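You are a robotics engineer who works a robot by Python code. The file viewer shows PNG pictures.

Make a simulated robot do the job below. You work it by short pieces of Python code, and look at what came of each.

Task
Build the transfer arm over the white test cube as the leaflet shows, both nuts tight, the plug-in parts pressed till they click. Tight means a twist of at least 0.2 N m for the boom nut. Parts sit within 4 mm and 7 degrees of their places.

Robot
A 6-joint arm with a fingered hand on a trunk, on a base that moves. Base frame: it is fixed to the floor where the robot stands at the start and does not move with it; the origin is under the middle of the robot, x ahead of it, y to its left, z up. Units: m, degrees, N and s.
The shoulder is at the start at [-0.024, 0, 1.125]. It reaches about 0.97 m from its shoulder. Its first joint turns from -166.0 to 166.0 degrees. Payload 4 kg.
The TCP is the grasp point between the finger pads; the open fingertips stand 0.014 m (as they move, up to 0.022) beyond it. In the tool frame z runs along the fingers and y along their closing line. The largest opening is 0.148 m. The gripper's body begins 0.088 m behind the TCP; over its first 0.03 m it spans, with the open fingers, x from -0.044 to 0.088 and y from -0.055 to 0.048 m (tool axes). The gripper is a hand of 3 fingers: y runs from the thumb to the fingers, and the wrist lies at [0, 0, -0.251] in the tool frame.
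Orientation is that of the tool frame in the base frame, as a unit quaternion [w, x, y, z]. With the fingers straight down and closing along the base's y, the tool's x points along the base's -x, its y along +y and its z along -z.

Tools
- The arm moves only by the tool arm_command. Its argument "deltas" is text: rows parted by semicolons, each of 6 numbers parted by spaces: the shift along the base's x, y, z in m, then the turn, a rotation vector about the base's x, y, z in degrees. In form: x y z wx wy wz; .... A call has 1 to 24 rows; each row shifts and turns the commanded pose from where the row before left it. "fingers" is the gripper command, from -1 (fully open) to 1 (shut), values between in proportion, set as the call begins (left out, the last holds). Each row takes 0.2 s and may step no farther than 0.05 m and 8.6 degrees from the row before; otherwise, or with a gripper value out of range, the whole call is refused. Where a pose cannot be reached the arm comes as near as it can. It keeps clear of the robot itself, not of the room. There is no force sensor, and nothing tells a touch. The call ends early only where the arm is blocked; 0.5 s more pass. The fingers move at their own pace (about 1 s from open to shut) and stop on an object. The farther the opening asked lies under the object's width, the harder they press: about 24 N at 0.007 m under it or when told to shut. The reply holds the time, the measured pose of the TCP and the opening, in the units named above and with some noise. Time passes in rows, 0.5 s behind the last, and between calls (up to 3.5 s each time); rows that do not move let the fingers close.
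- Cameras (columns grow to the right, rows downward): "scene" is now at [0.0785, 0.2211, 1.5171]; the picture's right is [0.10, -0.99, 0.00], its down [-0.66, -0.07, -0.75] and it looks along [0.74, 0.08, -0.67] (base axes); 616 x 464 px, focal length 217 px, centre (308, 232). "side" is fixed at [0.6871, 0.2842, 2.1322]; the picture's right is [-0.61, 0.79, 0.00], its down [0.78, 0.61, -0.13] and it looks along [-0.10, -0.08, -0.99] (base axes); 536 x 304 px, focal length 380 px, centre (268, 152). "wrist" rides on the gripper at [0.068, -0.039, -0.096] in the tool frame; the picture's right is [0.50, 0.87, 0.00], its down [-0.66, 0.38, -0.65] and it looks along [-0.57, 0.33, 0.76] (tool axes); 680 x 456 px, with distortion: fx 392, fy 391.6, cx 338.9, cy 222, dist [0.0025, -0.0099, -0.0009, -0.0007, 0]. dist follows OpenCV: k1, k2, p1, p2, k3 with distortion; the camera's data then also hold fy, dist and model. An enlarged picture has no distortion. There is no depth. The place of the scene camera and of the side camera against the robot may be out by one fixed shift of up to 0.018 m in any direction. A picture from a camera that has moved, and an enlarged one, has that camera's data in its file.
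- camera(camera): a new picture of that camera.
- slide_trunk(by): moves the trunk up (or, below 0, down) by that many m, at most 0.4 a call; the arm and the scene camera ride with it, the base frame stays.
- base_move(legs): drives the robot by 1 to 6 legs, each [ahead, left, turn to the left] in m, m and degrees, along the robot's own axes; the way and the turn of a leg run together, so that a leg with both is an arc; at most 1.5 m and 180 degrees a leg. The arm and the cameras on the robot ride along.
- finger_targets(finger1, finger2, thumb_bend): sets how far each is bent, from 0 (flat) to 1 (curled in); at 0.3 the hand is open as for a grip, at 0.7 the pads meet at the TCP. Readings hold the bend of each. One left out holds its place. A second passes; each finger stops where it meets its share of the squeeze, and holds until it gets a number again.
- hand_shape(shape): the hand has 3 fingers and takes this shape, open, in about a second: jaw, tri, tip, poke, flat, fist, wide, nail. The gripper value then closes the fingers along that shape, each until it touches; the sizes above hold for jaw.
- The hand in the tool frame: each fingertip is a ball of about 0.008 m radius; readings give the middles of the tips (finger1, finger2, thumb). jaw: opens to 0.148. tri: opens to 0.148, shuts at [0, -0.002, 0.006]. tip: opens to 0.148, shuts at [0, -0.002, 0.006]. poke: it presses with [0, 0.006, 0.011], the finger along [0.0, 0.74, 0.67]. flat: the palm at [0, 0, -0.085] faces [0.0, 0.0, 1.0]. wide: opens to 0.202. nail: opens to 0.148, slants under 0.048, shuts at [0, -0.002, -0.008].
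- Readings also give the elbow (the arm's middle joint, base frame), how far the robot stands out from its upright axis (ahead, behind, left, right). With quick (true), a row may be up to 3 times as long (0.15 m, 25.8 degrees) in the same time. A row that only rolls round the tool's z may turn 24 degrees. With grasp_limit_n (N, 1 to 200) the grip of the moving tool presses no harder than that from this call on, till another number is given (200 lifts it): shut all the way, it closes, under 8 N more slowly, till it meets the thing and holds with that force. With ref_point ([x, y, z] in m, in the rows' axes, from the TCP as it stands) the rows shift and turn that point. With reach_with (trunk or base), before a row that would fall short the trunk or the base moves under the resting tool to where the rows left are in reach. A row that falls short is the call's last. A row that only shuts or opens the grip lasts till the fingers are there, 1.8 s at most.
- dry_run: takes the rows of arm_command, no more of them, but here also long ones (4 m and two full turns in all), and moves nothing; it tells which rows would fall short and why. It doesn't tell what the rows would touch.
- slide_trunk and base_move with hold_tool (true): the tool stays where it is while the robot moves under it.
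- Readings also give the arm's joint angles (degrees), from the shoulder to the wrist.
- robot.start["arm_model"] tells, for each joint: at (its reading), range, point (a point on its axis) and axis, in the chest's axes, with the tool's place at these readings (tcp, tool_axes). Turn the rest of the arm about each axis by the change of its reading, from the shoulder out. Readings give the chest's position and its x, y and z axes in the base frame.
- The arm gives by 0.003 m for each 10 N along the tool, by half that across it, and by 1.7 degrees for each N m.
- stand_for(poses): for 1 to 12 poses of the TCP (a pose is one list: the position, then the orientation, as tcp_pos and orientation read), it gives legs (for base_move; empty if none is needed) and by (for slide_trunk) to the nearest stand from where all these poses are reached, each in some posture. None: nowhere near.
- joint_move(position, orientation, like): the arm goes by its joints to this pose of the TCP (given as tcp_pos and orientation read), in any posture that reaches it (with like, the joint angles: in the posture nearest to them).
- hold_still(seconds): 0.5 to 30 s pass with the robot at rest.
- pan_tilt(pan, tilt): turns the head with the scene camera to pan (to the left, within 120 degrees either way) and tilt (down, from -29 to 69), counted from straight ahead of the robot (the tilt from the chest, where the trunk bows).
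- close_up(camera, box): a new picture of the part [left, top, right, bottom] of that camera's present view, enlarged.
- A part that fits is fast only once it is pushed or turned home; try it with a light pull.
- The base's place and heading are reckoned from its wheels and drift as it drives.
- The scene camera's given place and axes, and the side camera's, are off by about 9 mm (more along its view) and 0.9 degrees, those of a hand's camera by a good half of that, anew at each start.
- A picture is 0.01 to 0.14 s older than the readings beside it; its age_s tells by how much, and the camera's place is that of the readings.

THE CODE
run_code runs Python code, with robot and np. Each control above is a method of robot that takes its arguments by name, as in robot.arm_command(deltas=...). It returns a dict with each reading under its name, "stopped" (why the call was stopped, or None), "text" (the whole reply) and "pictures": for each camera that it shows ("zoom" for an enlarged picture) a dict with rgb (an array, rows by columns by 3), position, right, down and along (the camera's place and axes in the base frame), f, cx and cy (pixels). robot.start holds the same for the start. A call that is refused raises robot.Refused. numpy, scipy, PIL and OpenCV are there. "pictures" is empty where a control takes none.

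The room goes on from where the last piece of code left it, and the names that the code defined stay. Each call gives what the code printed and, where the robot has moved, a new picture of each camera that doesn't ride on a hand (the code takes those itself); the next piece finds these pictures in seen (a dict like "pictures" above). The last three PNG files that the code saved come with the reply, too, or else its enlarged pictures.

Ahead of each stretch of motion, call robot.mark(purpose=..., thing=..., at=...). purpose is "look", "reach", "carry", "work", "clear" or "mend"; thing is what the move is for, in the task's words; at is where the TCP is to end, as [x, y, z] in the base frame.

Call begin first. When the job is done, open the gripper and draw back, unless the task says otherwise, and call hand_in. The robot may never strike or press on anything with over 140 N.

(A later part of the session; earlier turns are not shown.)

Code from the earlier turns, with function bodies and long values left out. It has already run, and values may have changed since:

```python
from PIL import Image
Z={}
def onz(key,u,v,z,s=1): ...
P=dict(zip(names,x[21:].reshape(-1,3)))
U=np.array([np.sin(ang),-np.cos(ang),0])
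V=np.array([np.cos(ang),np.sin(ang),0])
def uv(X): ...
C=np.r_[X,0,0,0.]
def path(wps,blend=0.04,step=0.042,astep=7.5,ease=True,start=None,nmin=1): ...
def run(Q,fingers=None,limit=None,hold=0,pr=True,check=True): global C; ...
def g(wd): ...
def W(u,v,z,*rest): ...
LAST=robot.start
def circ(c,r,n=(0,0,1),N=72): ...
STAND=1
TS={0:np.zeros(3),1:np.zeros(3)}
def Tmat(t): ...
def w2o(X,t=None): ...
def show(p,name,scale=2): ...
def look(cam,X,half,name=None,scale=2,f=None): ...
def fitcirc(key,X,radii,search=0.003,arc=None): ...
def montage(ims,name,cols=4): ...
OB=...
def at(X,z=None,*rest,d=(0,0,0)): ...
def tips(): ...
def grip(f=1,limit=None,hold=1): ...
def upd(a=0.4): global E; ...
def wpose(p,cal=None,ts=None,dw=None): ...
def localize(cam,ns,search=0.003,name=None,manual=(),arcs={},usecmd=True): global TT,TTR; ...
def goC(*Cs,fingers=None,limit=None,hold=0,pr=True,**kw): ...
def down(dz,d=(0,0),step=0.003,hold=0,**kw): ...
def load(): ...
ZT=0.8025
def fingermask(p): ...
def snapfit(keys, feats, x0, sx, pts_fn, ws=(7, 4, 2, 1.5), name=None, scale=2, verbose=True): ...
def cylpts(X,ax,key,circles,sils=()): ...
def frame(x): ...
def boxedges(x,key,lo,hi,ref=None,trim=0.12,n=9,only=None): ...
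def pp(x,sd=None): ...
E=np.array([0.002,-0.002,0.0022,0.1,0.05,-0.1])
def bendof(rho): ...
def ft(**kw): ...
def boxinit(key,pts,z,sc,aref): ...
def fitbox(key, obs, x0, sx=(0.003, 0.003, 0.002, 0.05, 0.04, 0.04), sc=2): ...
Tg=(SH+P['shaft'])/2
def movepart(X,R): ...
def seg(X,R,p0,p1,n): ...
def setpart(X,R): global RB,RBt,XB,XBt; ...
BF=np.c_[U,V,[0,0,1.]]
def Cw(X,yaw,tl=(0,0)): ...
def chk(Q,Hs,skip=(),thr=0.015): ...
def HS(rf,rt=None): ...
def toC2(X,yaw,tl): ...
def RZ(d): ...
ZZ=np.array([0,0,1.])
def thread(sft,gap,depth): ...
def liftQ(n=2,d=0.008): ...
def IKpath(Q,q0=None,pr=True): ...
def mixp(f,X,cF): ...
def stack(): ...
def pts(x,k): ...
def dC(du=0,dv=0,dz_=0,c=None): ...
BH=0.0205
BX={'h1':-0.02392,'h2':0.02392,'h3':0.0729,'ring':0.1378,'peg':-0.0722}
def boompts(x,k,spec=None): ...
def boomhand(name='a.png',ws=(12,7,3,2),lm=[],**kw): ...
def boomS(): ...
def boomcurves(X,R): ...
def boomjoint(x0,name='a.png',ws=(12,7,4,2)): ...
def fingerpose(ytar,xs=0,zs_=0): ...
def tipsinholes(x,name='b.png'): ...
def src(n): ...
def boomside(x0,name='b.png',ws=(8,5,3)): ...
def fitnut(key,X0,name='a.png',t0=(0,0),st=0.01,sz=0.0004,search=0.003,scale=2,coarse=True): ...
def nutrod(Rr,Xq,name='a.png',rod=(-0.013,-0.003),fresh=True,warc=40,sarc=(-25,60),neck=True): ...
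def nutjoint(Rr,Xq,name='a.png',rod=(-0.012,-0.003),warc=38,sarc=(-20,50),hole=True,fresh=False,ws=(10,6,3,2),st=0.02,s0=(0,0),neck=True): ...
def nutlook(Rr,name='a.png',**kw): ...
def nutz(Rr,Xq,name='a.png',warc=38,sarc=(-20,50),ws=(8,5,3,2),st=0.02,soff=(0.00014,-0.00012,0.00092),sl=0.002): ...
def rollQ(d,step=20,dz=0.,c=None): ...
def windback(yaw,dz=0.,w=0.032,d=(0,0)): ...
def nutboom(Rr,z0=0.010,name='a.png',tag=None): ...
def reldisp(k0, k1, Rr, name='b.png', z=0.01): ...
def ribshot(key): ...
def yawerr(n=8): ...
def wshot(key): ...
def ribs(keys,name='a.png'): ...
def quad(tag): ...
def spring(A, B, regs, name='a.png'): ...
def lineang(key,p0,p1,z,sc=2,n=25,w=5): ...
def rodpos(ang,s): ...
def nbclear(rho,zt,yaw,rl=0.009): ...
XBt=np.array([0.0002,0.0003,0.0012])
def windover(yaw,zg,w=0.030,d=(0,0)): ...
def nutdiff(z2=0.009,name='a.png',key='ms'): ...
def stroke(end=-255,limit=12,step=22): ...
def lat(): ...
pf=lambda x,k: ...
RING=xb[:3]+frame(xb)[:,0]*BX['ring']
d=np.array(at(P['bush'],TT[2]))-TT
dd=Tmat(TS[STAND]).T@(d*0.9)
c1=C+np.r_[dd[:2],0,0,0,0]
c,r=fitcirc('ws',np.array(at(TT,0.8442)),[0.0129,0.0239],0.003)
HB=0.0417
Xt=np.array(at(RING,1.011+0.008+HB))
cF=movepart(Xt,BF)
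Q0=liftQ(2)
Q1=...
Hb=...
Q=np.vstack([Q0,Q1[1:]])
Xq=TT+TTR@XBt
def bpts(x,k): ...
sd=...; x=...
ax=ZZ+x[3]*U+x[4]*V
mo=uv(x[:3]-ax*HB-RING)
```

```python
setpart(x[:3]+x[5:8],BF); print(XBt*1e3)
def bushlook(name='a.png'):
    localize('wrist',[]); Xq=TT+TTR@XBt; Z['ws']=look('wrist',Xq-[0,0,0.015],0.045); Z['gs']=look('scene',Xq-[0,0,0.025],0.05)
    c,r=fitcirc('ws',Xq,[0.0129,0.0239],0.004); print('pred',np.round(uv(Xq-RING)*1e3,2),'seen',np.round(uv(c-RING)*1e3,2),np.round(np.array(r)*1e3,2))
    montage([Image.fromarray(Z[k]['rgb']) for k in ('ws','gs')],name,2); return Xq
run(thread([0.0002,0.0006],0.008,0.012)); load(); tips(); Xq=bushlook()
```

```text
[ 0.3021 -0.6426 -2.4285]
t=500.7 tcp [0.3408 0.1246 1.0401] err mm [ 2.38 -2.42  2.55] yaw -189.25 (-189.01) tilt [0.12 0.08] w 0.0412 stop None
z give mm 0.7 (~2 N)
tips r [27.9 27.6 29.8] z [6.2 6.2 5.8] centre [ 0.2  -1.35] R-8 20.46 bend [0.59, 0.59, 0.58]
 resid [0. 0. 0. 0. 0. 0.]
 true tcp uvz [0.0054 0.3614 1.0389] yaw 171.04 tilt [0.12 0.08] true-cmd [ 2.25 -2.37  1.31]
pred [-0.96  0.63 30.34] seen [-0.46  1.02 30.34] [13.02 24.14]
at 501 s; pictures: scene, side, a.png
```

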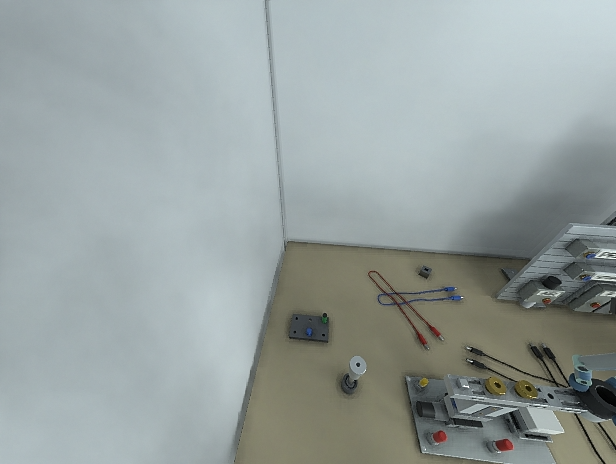

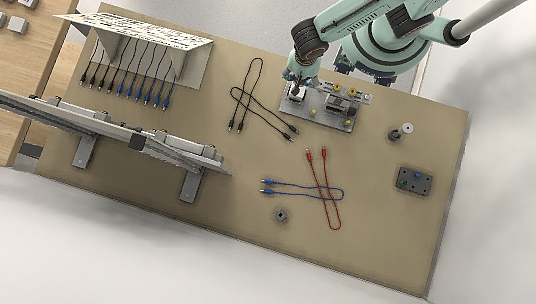

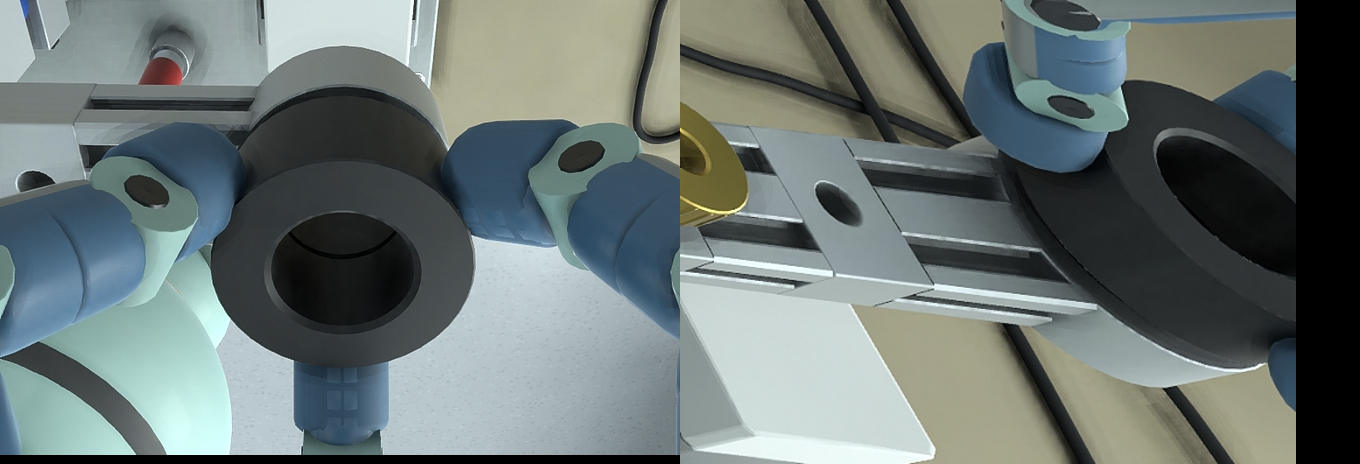

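```python
down(0.0098,d=(0.0003,0.0002),step=0.0033); load(); tips(); Xq=bushlook(); xb=boomside(np.r_[at(Tg,1.011),np.radians(-0.3),0,0],name='b.png')
```

```text
t=501.6 tcp [0.3423 0.1228 1.0311] err mm [ 3.59 -4.02  3.28] yaw -189.17 (-189.01) tilt [0.12 0.1 ] w 0.0422 stop None
z give mm 2.3 (~8 N)
tips r [28.1 28.7 28.3] z [5.2 5.8 5.6] centre [-0.38  0.07] R-8 20.38 bend [0.59, 0.59, 0.58]
 resid [0. 0. 0. 0. 0. 0.]
 true tcp uvz [0.0069 0.3619 1.03  ] yaw 171.12 tilt [0.12 0.1 ] true-cmd [ 2.92 -3.45  2.21]
pred [ 0.59  1.07 21.43] seen [ 1.82 -0.18 21.43] [12.54 23.94]
 snap n [152] median px 0.67
centre [ 1.6   0.25 -0.  ] ang -0.26 ring [0.0071 0.3621 1.011 ]
at 502 s; pictures: scene, side, a.png, b.png
```

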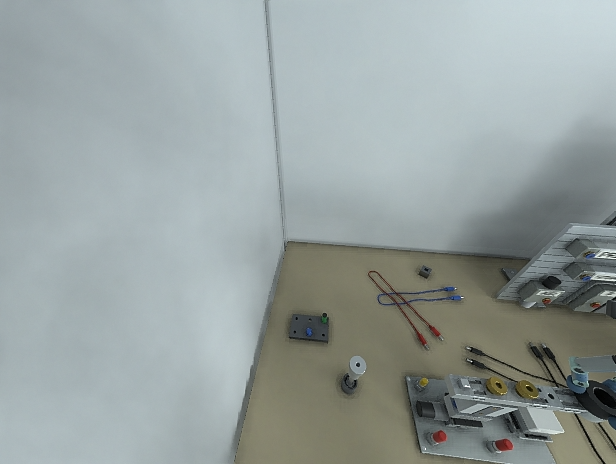

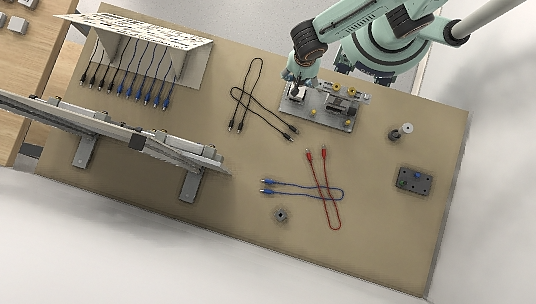

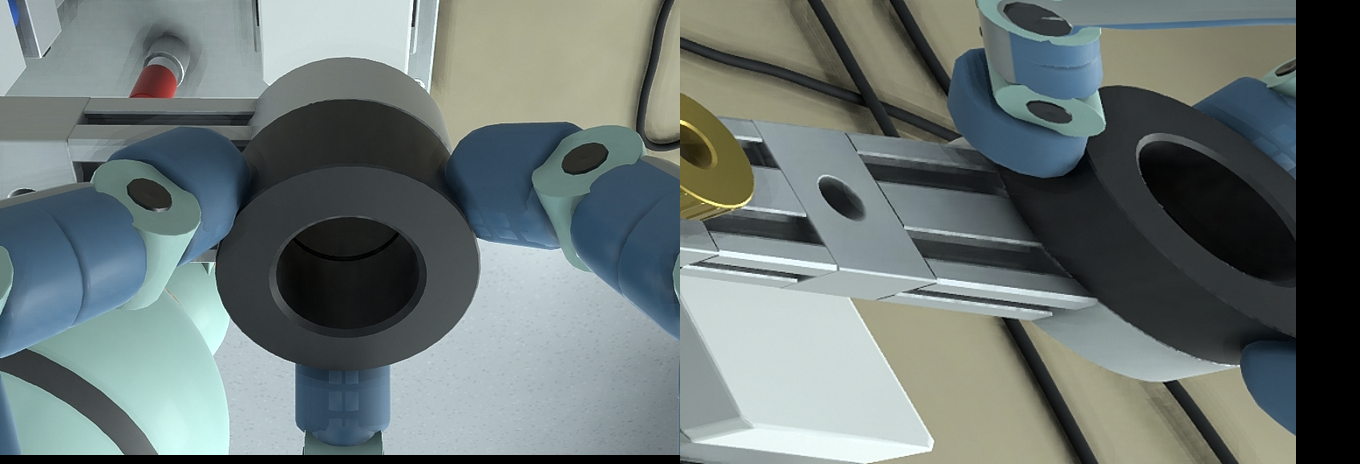

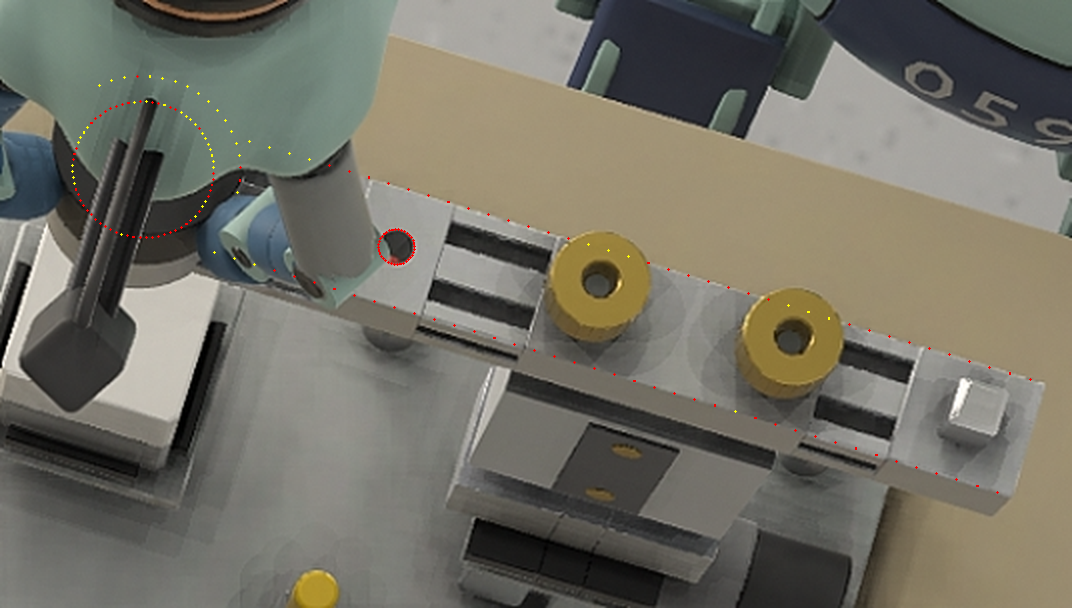

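```python
Xc=np.array(P['cw']); Z['cs']=look('scene',Xc-[0,0,0.012],0.03,'a.png',2); Z['cd']=look('side',Xc-[0,0,0.012],0.03,'b.png',2)
print(uv(wpose(Z['cs'])[0]),uv(wpose(Z['cd'])[0])); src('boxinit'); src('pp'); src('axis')
Z['pg']=look('scene',np.array(at(Tg,1.018))+U*BX['peg'],0.02,'c.png',2)
```

```text
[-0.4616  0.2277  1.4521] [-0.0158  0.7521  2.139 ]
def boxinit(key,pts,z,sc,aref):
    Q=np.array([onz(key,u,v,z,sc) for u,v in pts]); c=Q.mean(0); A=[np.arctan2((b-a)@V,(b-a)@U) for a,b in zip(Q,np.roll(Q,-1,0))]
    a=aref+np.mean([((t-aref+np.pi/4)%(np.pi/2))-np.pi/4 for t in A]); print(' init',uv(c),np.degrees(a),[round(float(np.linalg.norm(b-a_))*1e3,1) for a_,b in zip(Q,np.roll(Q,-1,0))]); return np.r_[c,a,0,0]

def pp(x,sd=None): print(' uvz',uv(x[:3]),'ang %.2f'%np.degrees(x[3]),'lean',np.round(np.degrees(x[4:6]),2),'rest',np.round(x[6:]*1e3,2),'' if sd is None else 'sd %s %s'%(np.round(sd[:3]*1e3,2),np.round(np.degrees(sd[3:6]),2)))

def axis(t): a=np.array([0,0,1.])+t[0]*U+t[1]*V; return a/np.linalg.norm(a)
at 502 s; pictures: a.png, b.png, c.png
```

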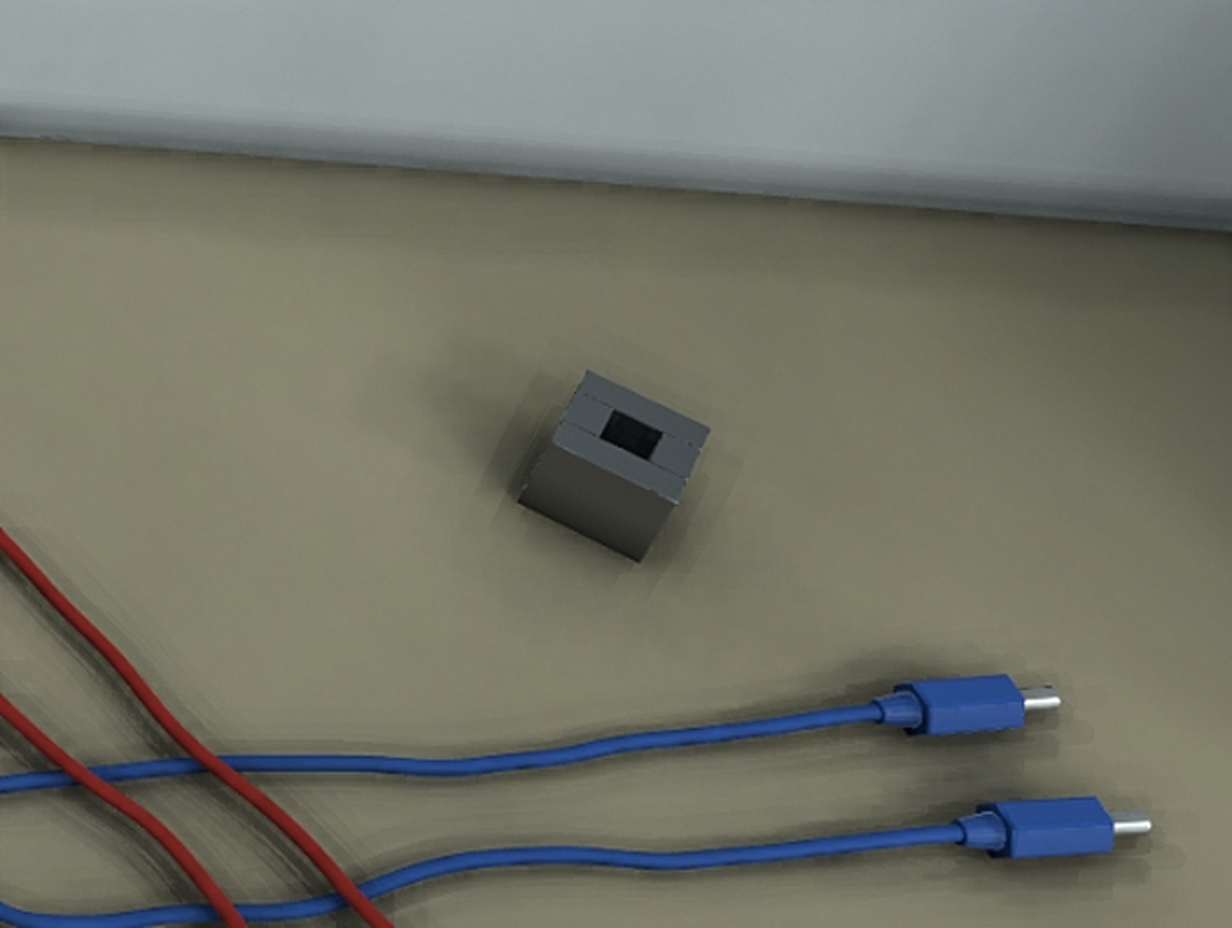

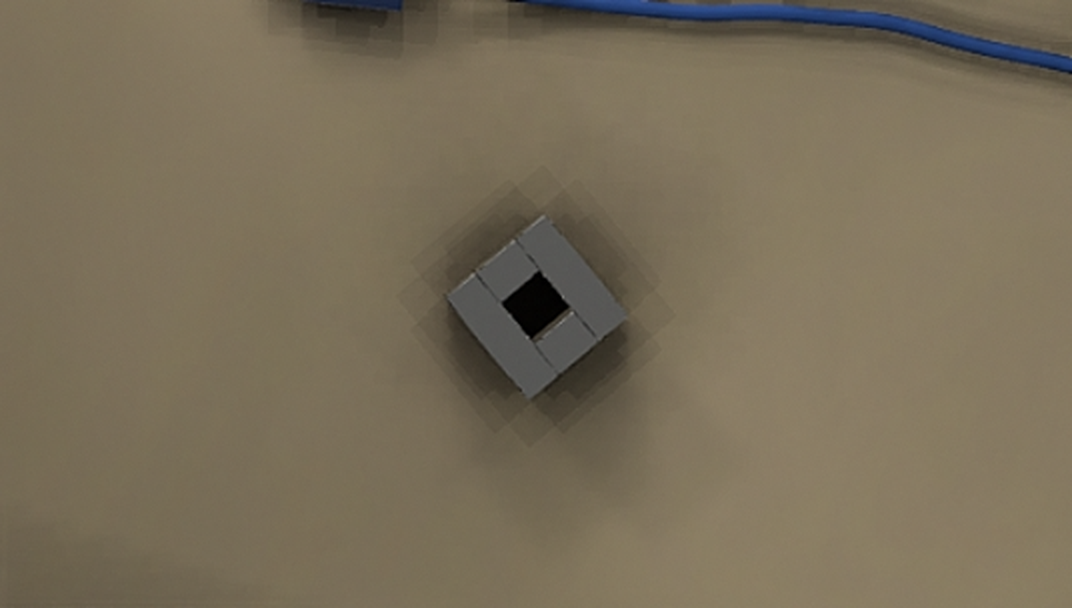

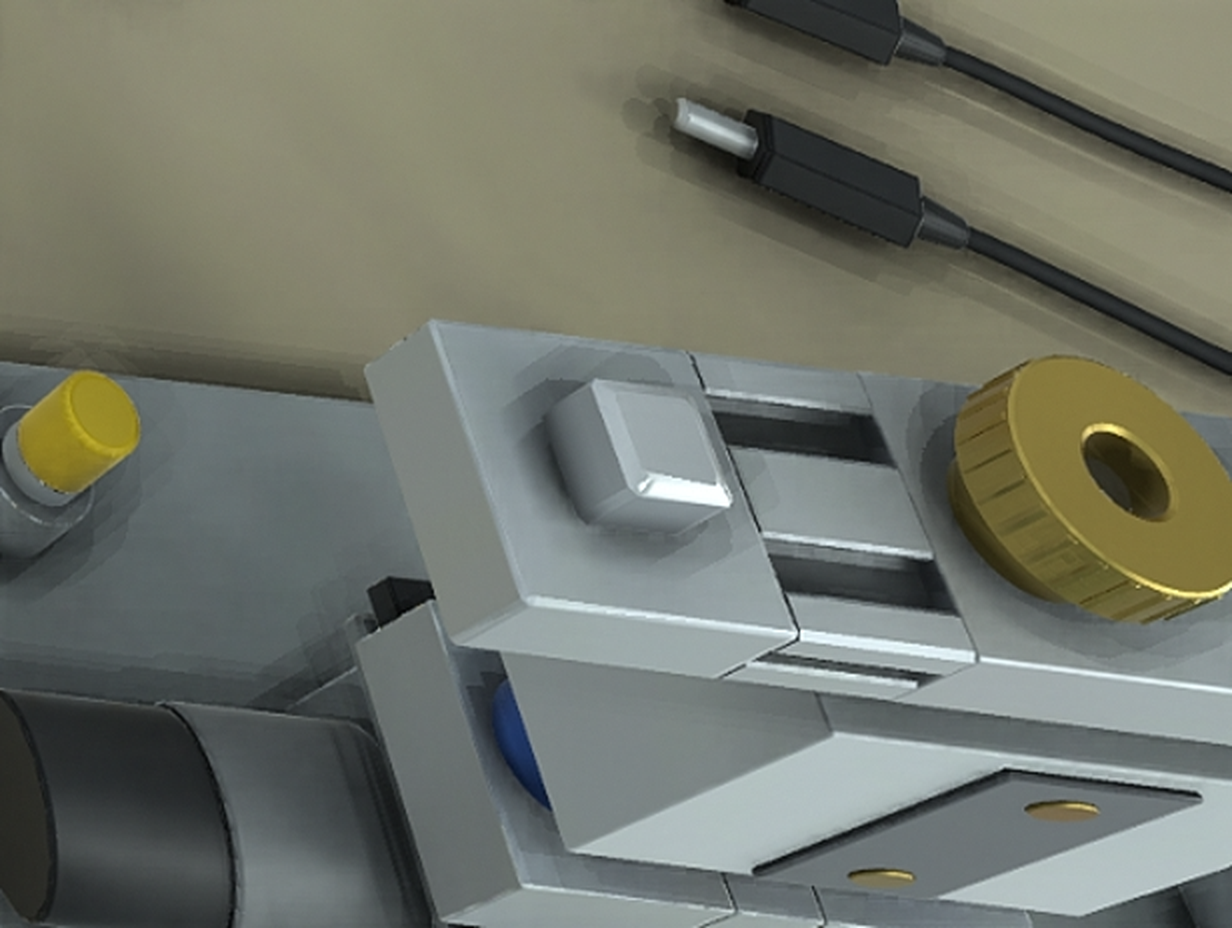

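```python
x0=boxinit('cd',[(447,298),(545,216),(627,317),(529,399)],0.829,2,0.0); print(np.degrees(x0[3]))
def cwpts(x,k,A,H,hh,top=False):
    L=boxedges(x,k,[-A,-A,-H],[A,A,0],n=9)
    R=frame(x); L+=[seg(x[:3],R,p0,p1,6) for p0,p1 in [((-hh*.7e3,s*hh*1e3,0),(hh*.7e3,s*hh*1e3,0)) for s in (-1,1)]+[((s*hh*1e3,-hh*.7e3,0),(s*hh*1e3,hh*.7e3,0)) for s in (-1,1)]]
    return L
for k in ('cs','cd'): Z[k]['_m']=np.zeros(Z[k]['rgb'].shape[:2],np.uint8)
def pf(x,k):
    xx=np.r_[x[:2]+(x[6:8] if k=='cs' else 0),ZT+x[4],x[2],0,0]; return cwpts(xx,k,x[3],x[4],x[5])
x,sd=snapfit(['cs','cd'],None,[x0[0],x0[1],x0[3],0.016,0.027,0.006,0,0],[.003,.003,.05,.002,.003,.001,.002,.002],pf,ws=(16,10,5,3),name='a.png',scale=1.5)
print(uv(np.r_[x[:2],0]),'ang',np.degrees(x[2]),'A,H,hole',x[3:6],x[6:]); xcw=np.r_[x[:2],ZT+x[4],x[2],0,0]; CA,CH,Ch=x[3:6]
for p_ in [(597,380),(687,390),(733,502),(637,496)]: print(uv(onz('pg',p_[0],p_[1],1.0222,2))-uv(np.array(at(Tg,0))))
for p_ in [(548,410),(592,522),(675,535)]: print(uv(onz('pg',p_[0],p_[1],1.011,2))-uv(np.array(at(Tg,0))))
```

```text
init [-0.0666  0.7829  0.829 ] -33.20279778005263 [31.0, 31.4, 31.0, 31.3]
-33.20279778005263
 snap n [104, 87] median px 0.35
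[-0.0665  0.7829  0.    ] ang -32.71187879864269 A,H,hole [0.0159 0.0255 0.0061] [0.0005 0.0001]
[-0.0732  0.0076  1.0222]
[-0.0626  0.0076  1.0222]
[-0.0623 -0.0039  1.0222]
[-0.0736 -0.0045  1.0222]
[-0.074   0.0073  1.011 ]
[-0.0736 -0.0044  1.011 ]
[-0.064  -0.0048  1.011 ]
at 502 s; pictures: a.png
```

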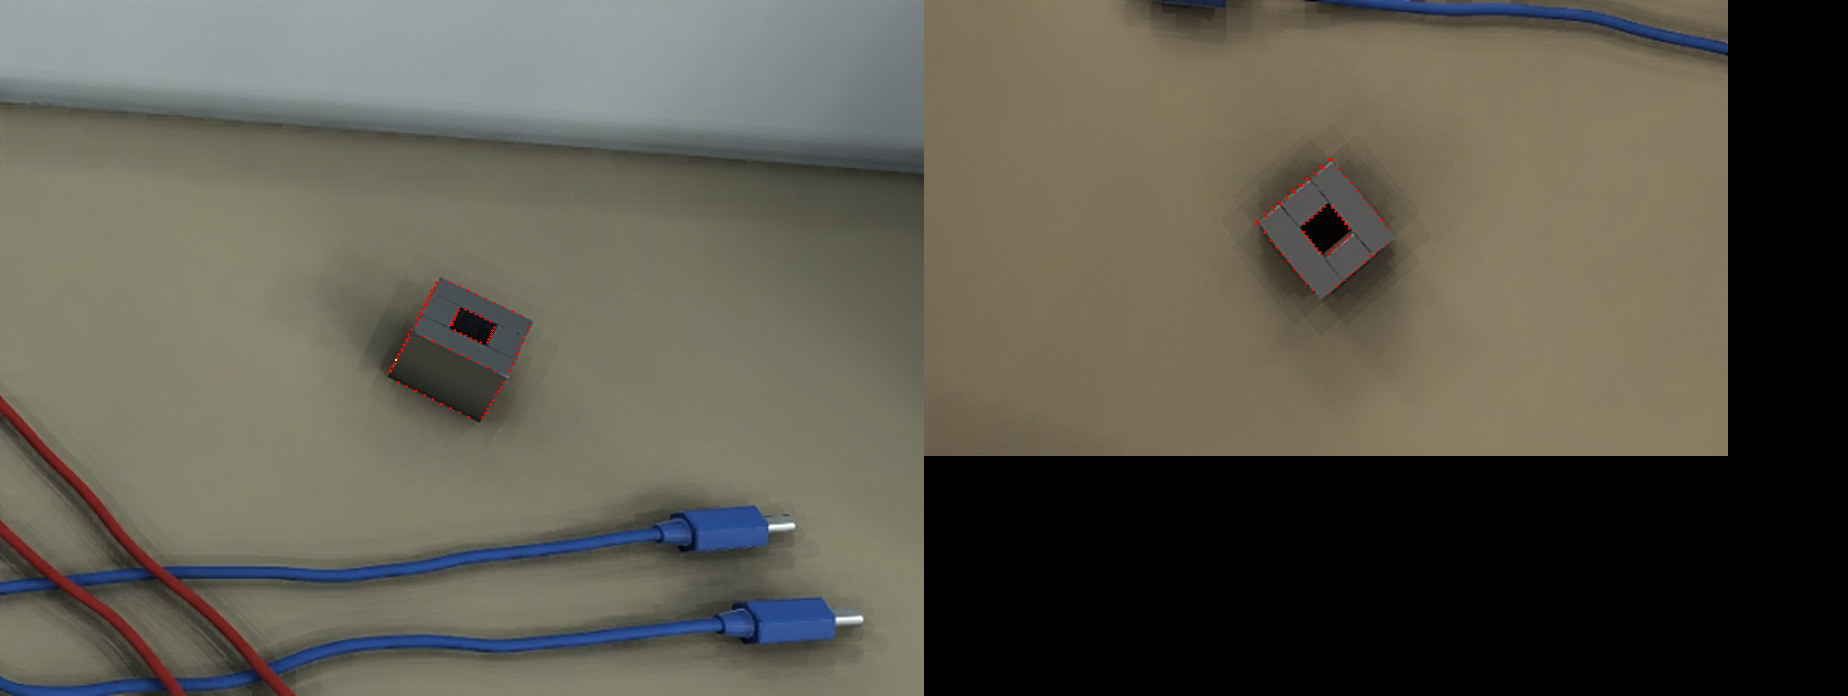

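```python
CA,CH=0.0157,0.026; xcw[2]=ZT+CH
def azv(az): return np.cos(np.radians(az))*V-np.sin(np.radians(az))*U
ycw=-159.2+np.degrees(xcw[3]); ey=azv(ycw+69.2); print(ycw)
Xh=xcw[:3]+ey*0.018; cH=Cw(at(Xh,0.868),ycw)
OB['bushB']=[(RING[:2],0.024,1.033)]
Qa=np.array([C,dC(0,0,0.0015),dC(0,0,0.004),dC(0,0,0.018),dC(0,0,0.036)])
Qb=path([Cw(W(0.0,0.40,1.082),-189.5),Cw(W(-0.045,0.70,1.0),-191),Cw(at(Xh,0.91),ycw),cH],blend=[0.03,0.08,0.03],start=Qa[-1])
Q=np.vstack([Qa,Qb[1:]]); chk(Q[4:],HS(0.039),thr=0.035); IKpath(Q)
robot.mark(purpose='clear',thing='black bushing',at=list(map(float,Qa[-1][:3]+E[:3])))
run(Qa,fingers=g(0.062),limit=200,check=False)
robot.mark(purpose='reach',thing='counterweight',at=list(map(float,w2o(np.array(at(Xh,0.824))))))
run(Qb,fingers=g(0.040)); upd()
ft(finger1=bendof(0.019),finger2=bendof(0.019),thumb_bend=bendof(0.050)); lat()
localize('wrist',[]); Z['gz']=look('wrist',xcw[:3]-[0,0,0.01],0.04); Z['gz']['_m']=fingermask(Z['gz'])
x,sd=snapfit(['gz'],None,[xcw[0],xcw[1],xcw[3],CA,CH,0.0061,0],[.003,.003,.05,.0005,.001,.0005,.0005],lambda x,k: cwpts(np.r_[x[:2],ZT+x[4]+x[6],x[2],0,0],k,x[3],x[4],x[5]),ws=(16,10,5,3),name='a.png',scale=2)
print(uv(np.r_[x[:2]-xcw[:2],0])*1e3,'ang',np.degrees(x[2]),x[3:]); xcw2=np.r_[x[:2],ZT+CH,x[2],0,0]
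xb=boomside(np.r_[at(Tg,1.011),np.radians(-0.3),0,0],name='b.png')
```

```text
-191.91187879864268
14 rows; near {'cw': 25.3, 'bushB': 22.3, 'back': np.float64(34.9)}
 min [16. -6. 38.  3. 56. 68.] max [ 48.  58. 122.   9.  77. 106.   0.] end [ 16.  58.  39.   3.  74. 106.]
t=502.9 tcp [0.3395 0.1247 1.0644] err mm [ 0.83 -2.13  0.61] yaw -189.26 (-189.01) tilt [0.22 0.17] w 0.0626 stop None
t=506.2 tcp [0.7045 0.3212 0.8677] err mm [ 0.03 -3.48  0.59] yaw -191.83 (-191.85) tilt [-0.16  0.09] w 0.0399 stop None
E [ 1.44 -2.91  0.86] [-0.03 -0.05  0.  ] last [ 0.81 -3.48  0.8 ]
t=507.1 tcp [0.7047 0.3213 0.8675] err mm [ 0.2  -3.36  0.44] yaw -191.84 (-191.85) tilt [-0.16  0.06] w 0.0475 stop None
tips r [19.6 20.3 50.5] z [6.1 5.5 5.7] centre [ -0.66 -17.7 ] R-8 24.8 bend [0.64, 0.64, 0.47]
finger side bend mm [ 0.2 -0.4] j6 105.7 j1 15.9
 resid [-0.  0.  0.  0.  0.  0.]
 true tcp uvz [-0.051   0.7723  0.8678] yaw 168.45 tilt [-0.16  0.05] true-cmd [ 1.15 -3.15  0.72]
 snap n [105] median px 0.31
[0.5993 1.5268 0.    ] ang -32.68100511160823 [ 0.0159  0.0255  0.0063 -0.    ]
 snap n [136] median px 0.59
centre [ 0.32 -0.08 -0.01] ang -0.23 ring [0.0059 0.3619 1.011 ]
at 507 s; pictures: scene, side, a.png, b.png
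```

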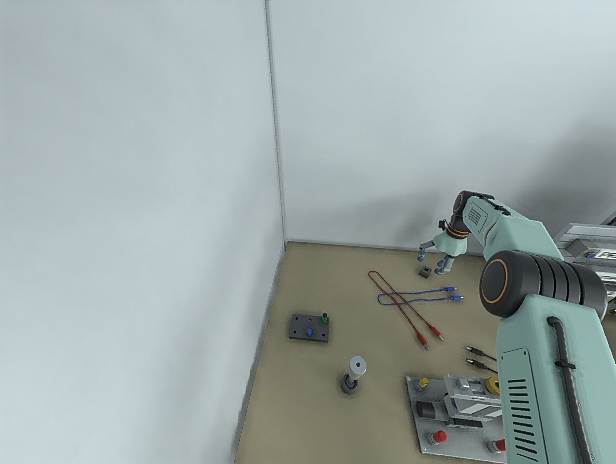

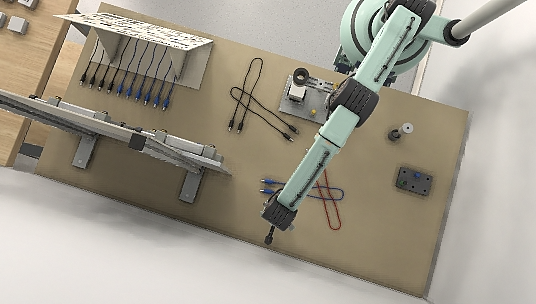

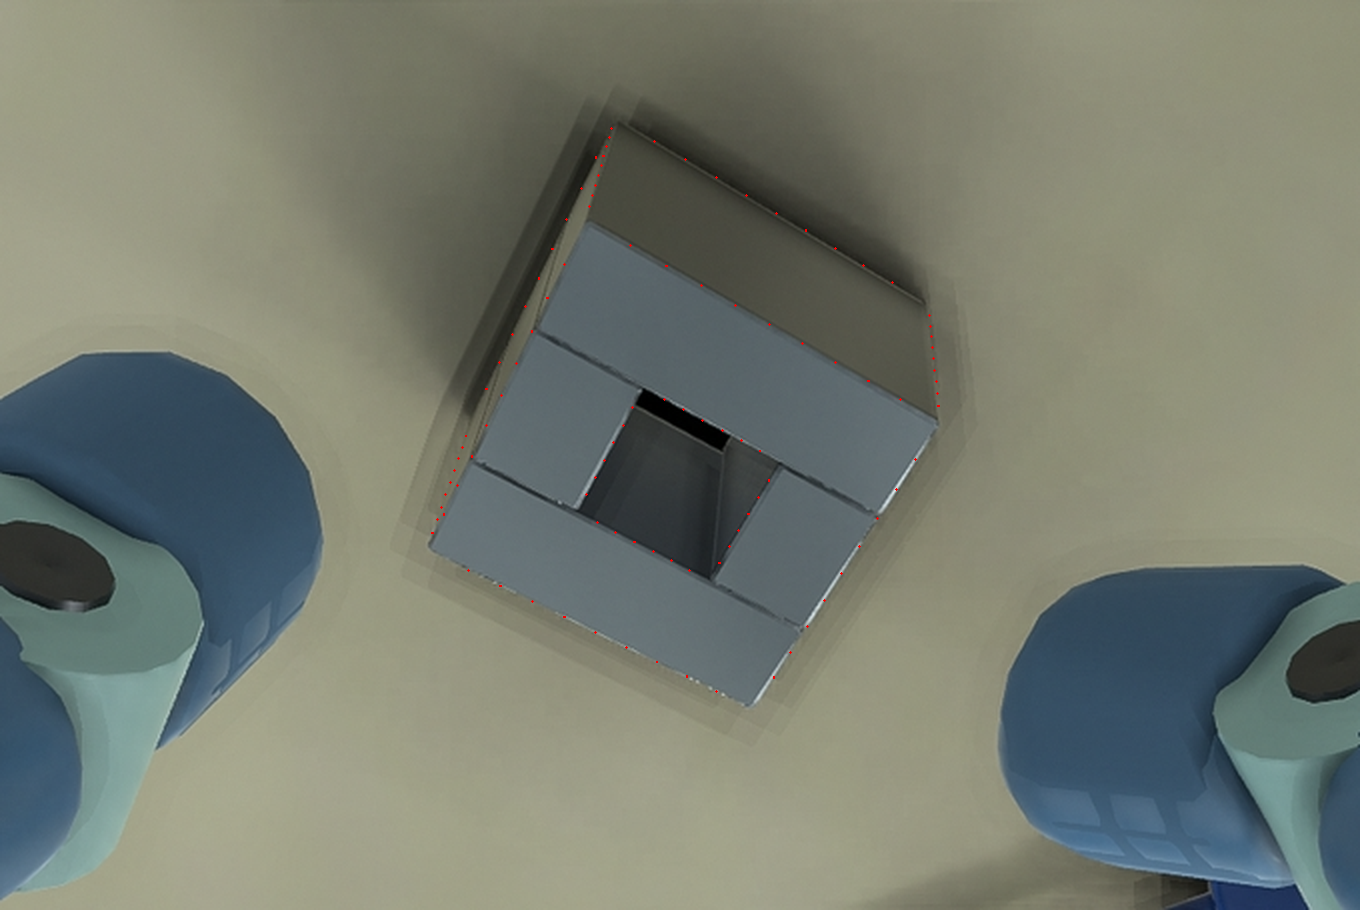

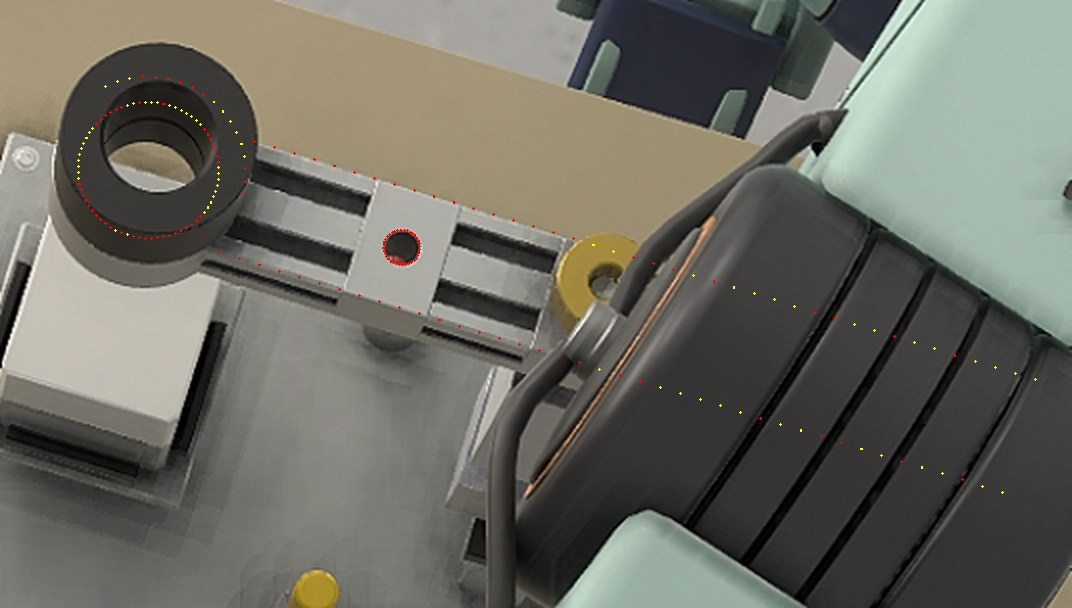

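```python
CH=0.0255; xcw2[2]=ZT+CH; ycw=-159.2+np.degrees(xcw2[3]); ey=azv(ycw+69.2)
cA=toC2(at(xcw2[:3]+ey*0.0175,0.8335),ycw,(0,0)); cB_=toC2(at(xcw2[:3]+ey*0.0165,0.8235),ycw,(0,0)); cD=toC2(at(xcw2[:3]+ey*0.013,0.8235),ycw,(0,0))
Q=np.vstack([path([cA],step=0.016),cB_,cD]); print(np.round(Q[-1],4)); run(Q)
localize('wrist',[])
def cwhand(x0,name='a.png',ws=(16,10,5,3),sz=0.0003,st=0.002):
    Z['gz']=look('wrist',x0[:3]-[0,0,0.01],0.036); Z['gz']['_m']=fingermask(Z['gz'])
    x,sd=snapfit(['gz'],None,x0,[.004,.004,sz,.06,st,st],lambda x,k: cwpts(x,k,0.0158,CH,0.0062),ws=ws,name=name,scale=2); pp(x,sd); print(' in tool',np.round(TTR.T@(x[:3]-TT)*1e3,2)); return x
x1=cwhand(xcw2,'b.png'); it=TTR.T@(x1[:3]-TT); assert abs(it[0])<0.0022 and abs(it[1]+0.0135)<0.003, it
ft(thumb_bend=bendof(0.027)); lat(); localize('wrist',[])
x2=cwhand(x1+np.r_[ey*0.003,0,0,0],'a.png',ws=(25,16,8,3),st=0.02,sz=0.001)
```

```text
[   0.7079    0.3302    0.8228 -191.8919    0.1436   -0.02  ]
t=508.8 tcp [0.7085 0.3267 0.8235] err mm [ 0.56 -3.44  0.67] yaw -191.80 (-191.89) tilt [-0.13  0.15] w 0.0475 stop None
 resid [ 0. -0. -0.  0.  0.  0.]
 true tcp uvz [-0.055   0.7773  0.8234] yaw 168.48 tilt [-0.13  0.15] true-cmd [ 1.06 -3.13  0.59]
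 snap n [100] median px 0.43
 uvz [-0.0664  0.7846  0.8285] ang -32.37 lean [0.21 0.02] rest [] sd [0.15 0.05 0.22] [0.2  0.23 0.11]
 in tool [  0.07 -13.53  -5.16]
t=510.1 tcp [0.7088 0.3261 0.8243] err mm [ 0.85 -4.03  1.47] yaw -191.83 (-191.89) tilt [-0.21  0.2 ] w 0.0153 stop None
tips r [18.3 27.5 19.9] z [ 4.3 10.1  3.8] centre [-4.66  2.09] R-8 14.42 bend [0.66, 0.59, 0.61]
finger side bend mm [-4.  -1.5] j6 106.3 j1 15.2
 resid [-0. -0. -0.  0.  0.  0.]
 true tcp uvz [-0.0546  0.7774  0.8242] yaw 168.45 tilt [-0.21  0.2 ] true-cmd [ 1.25 -3.53  1.42]
 snap n [32] median px 0.82
 uvz [-0.0641  0.7829  0.832 ] ang -45.12 lean [-2.53  2.24] rest [] sd [0.48 0.31 0.57] [1.27 0.96 0.98]
 in tool [ -0.46 -11.03  -7.85]
at 510 s; pictures: scene, side, b.png, a.png
```

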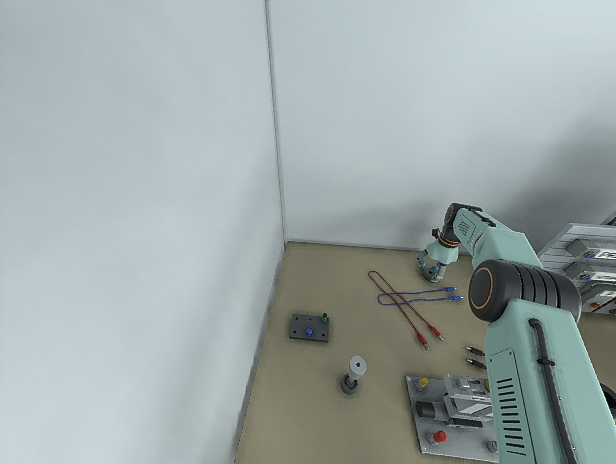

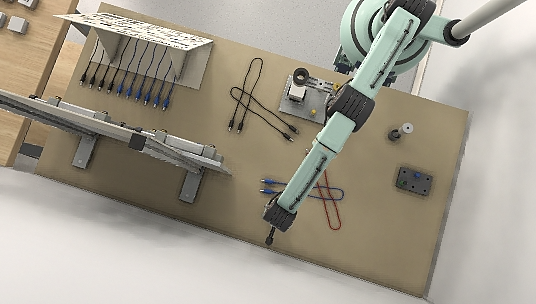

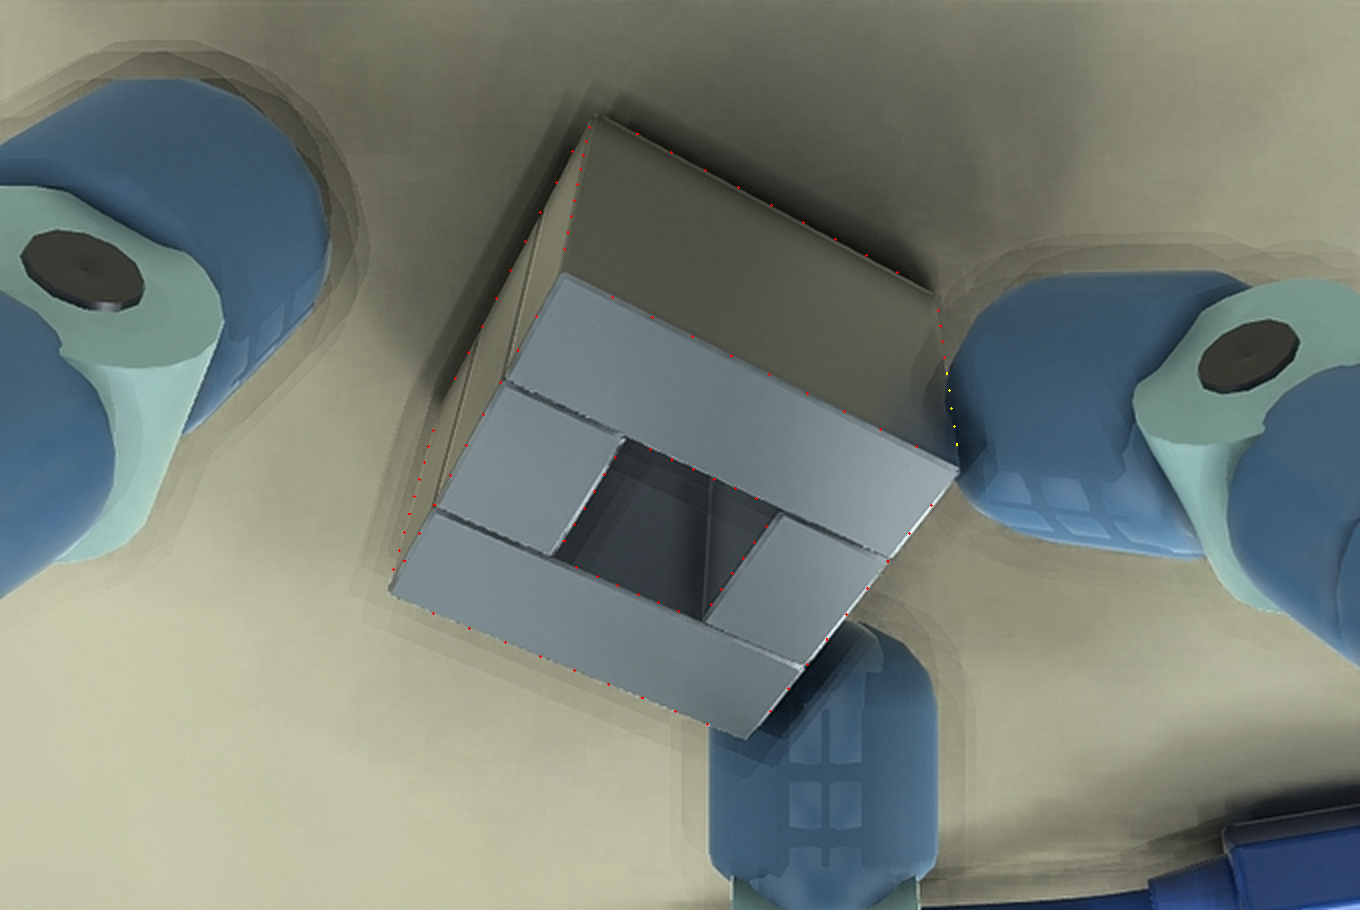

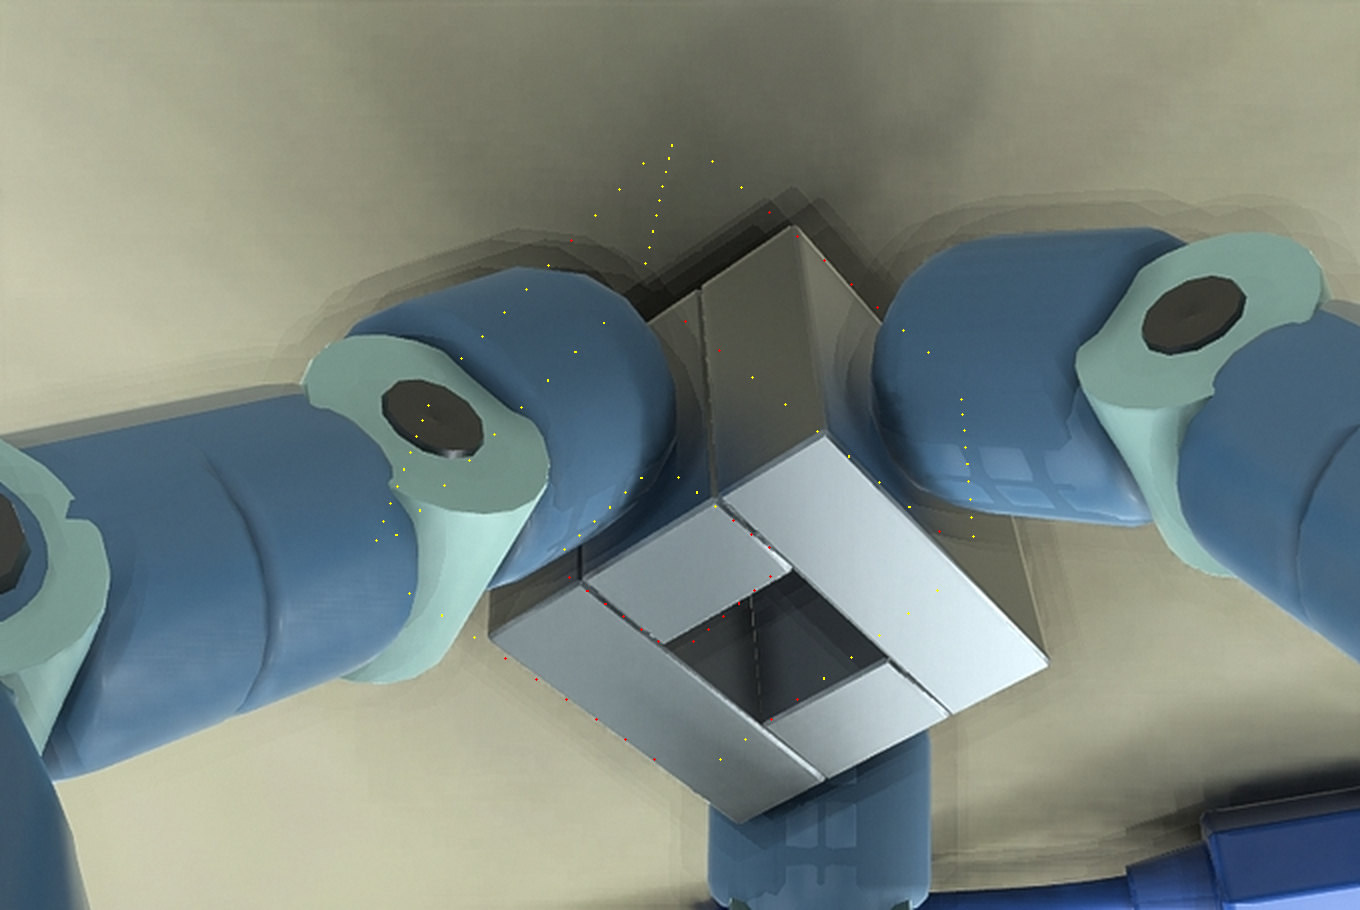

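```python
print(LAST['fingertips'])
x0=boxinit('gz',[(825,433),(1048,660),(740,822),(488,637)],0.829,2,np.radians(-55))
a_=15.8; H_=CH*1e3
R_=frame(x0); cs=[]
for p_ in [(825,433),(1048,660),(740,822),(488,637)]:
    q=R_.T@(onz('gz',p_[0],p_[1],0.829,2)-x0[:3]); cs.append((np.sign(q[0])*a_,np.sign(q[1])*a_,0))
obs=[(p_[0],p_[1],c_,None) for p_,c_ in zip([(825,433),(1048,660),(740,822),(488,637)],cs)]+[(795,226,(cs[0][0],cs[0][1],-H_),None)]
x2=fitbox('gz',obs,x0,sx=(.005,.005,.004,.3,.2,.2))
x2=cwhand(x2,'a.png',ws=(8,5,3),st=0.1,sz=0.003); R2=frame(x2)
print('corners z',[round((x2[:3]+R2@[i*0.0158,j*0.0158,-CH])[2]-ZT,4) for i in (-1,1) for j in (-1,1)])
for T_ in LAST['fingertips']: print('tip in block frame',np.round(R2.T@(TT+TTR@np.array(T_)-x2[:3])*1e3,1))
Z['cs']=look('scene',x2[:3]-[0,0,0.012],0.03,'b.png',2)
```

```text
[[0.0175, 0.0055, 0.0043], [-0.023, 0.015, 0.0101], [-0.0003, -0.0199, 0.0038]]
 init [-0.0569  0.7716  0.829 ] -53.431051735674444 [28.3, 31.1, 29.0, 32.3]
 uvz [-0.0567  0.7714  0.829 ] ang -55.63 lean [ 3.96 -5.79] rest [] sd [0.35 0.15 0.46] [0.33 0.49 0.5 ]
 resid [-0.  -0.1  0.  -0.1  0.3 -0.5 -0.1 -0.4  0.3  0.9 -0.2 -0.4  0.7  0.1 -0.6 -0.3] in tool [-6.21  1.45 -4.77]
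 snap n [69] median px 0.46
 uvz [-0.0567  0.7722  0.83  ] ang -56.48 lean [ 4.23 -5.56] rest [] sd [0.23 0.11 0.3 ] [0.28 0.34 0.49]
 in tool [-5.52  1.02 -5.78]
corners z [np.float64(0.0042), np.float64(0.004), np.float64(0.0004), np.float64(0.0002)]
tip in block frame [ -4.   22.9 -10.5]
tip in block frame [ 21.7 -10.1 -13.3]
tip in block frame [-19.9  -3.7 -12.2]
at 510 s; pictures: a.png, b.png
```

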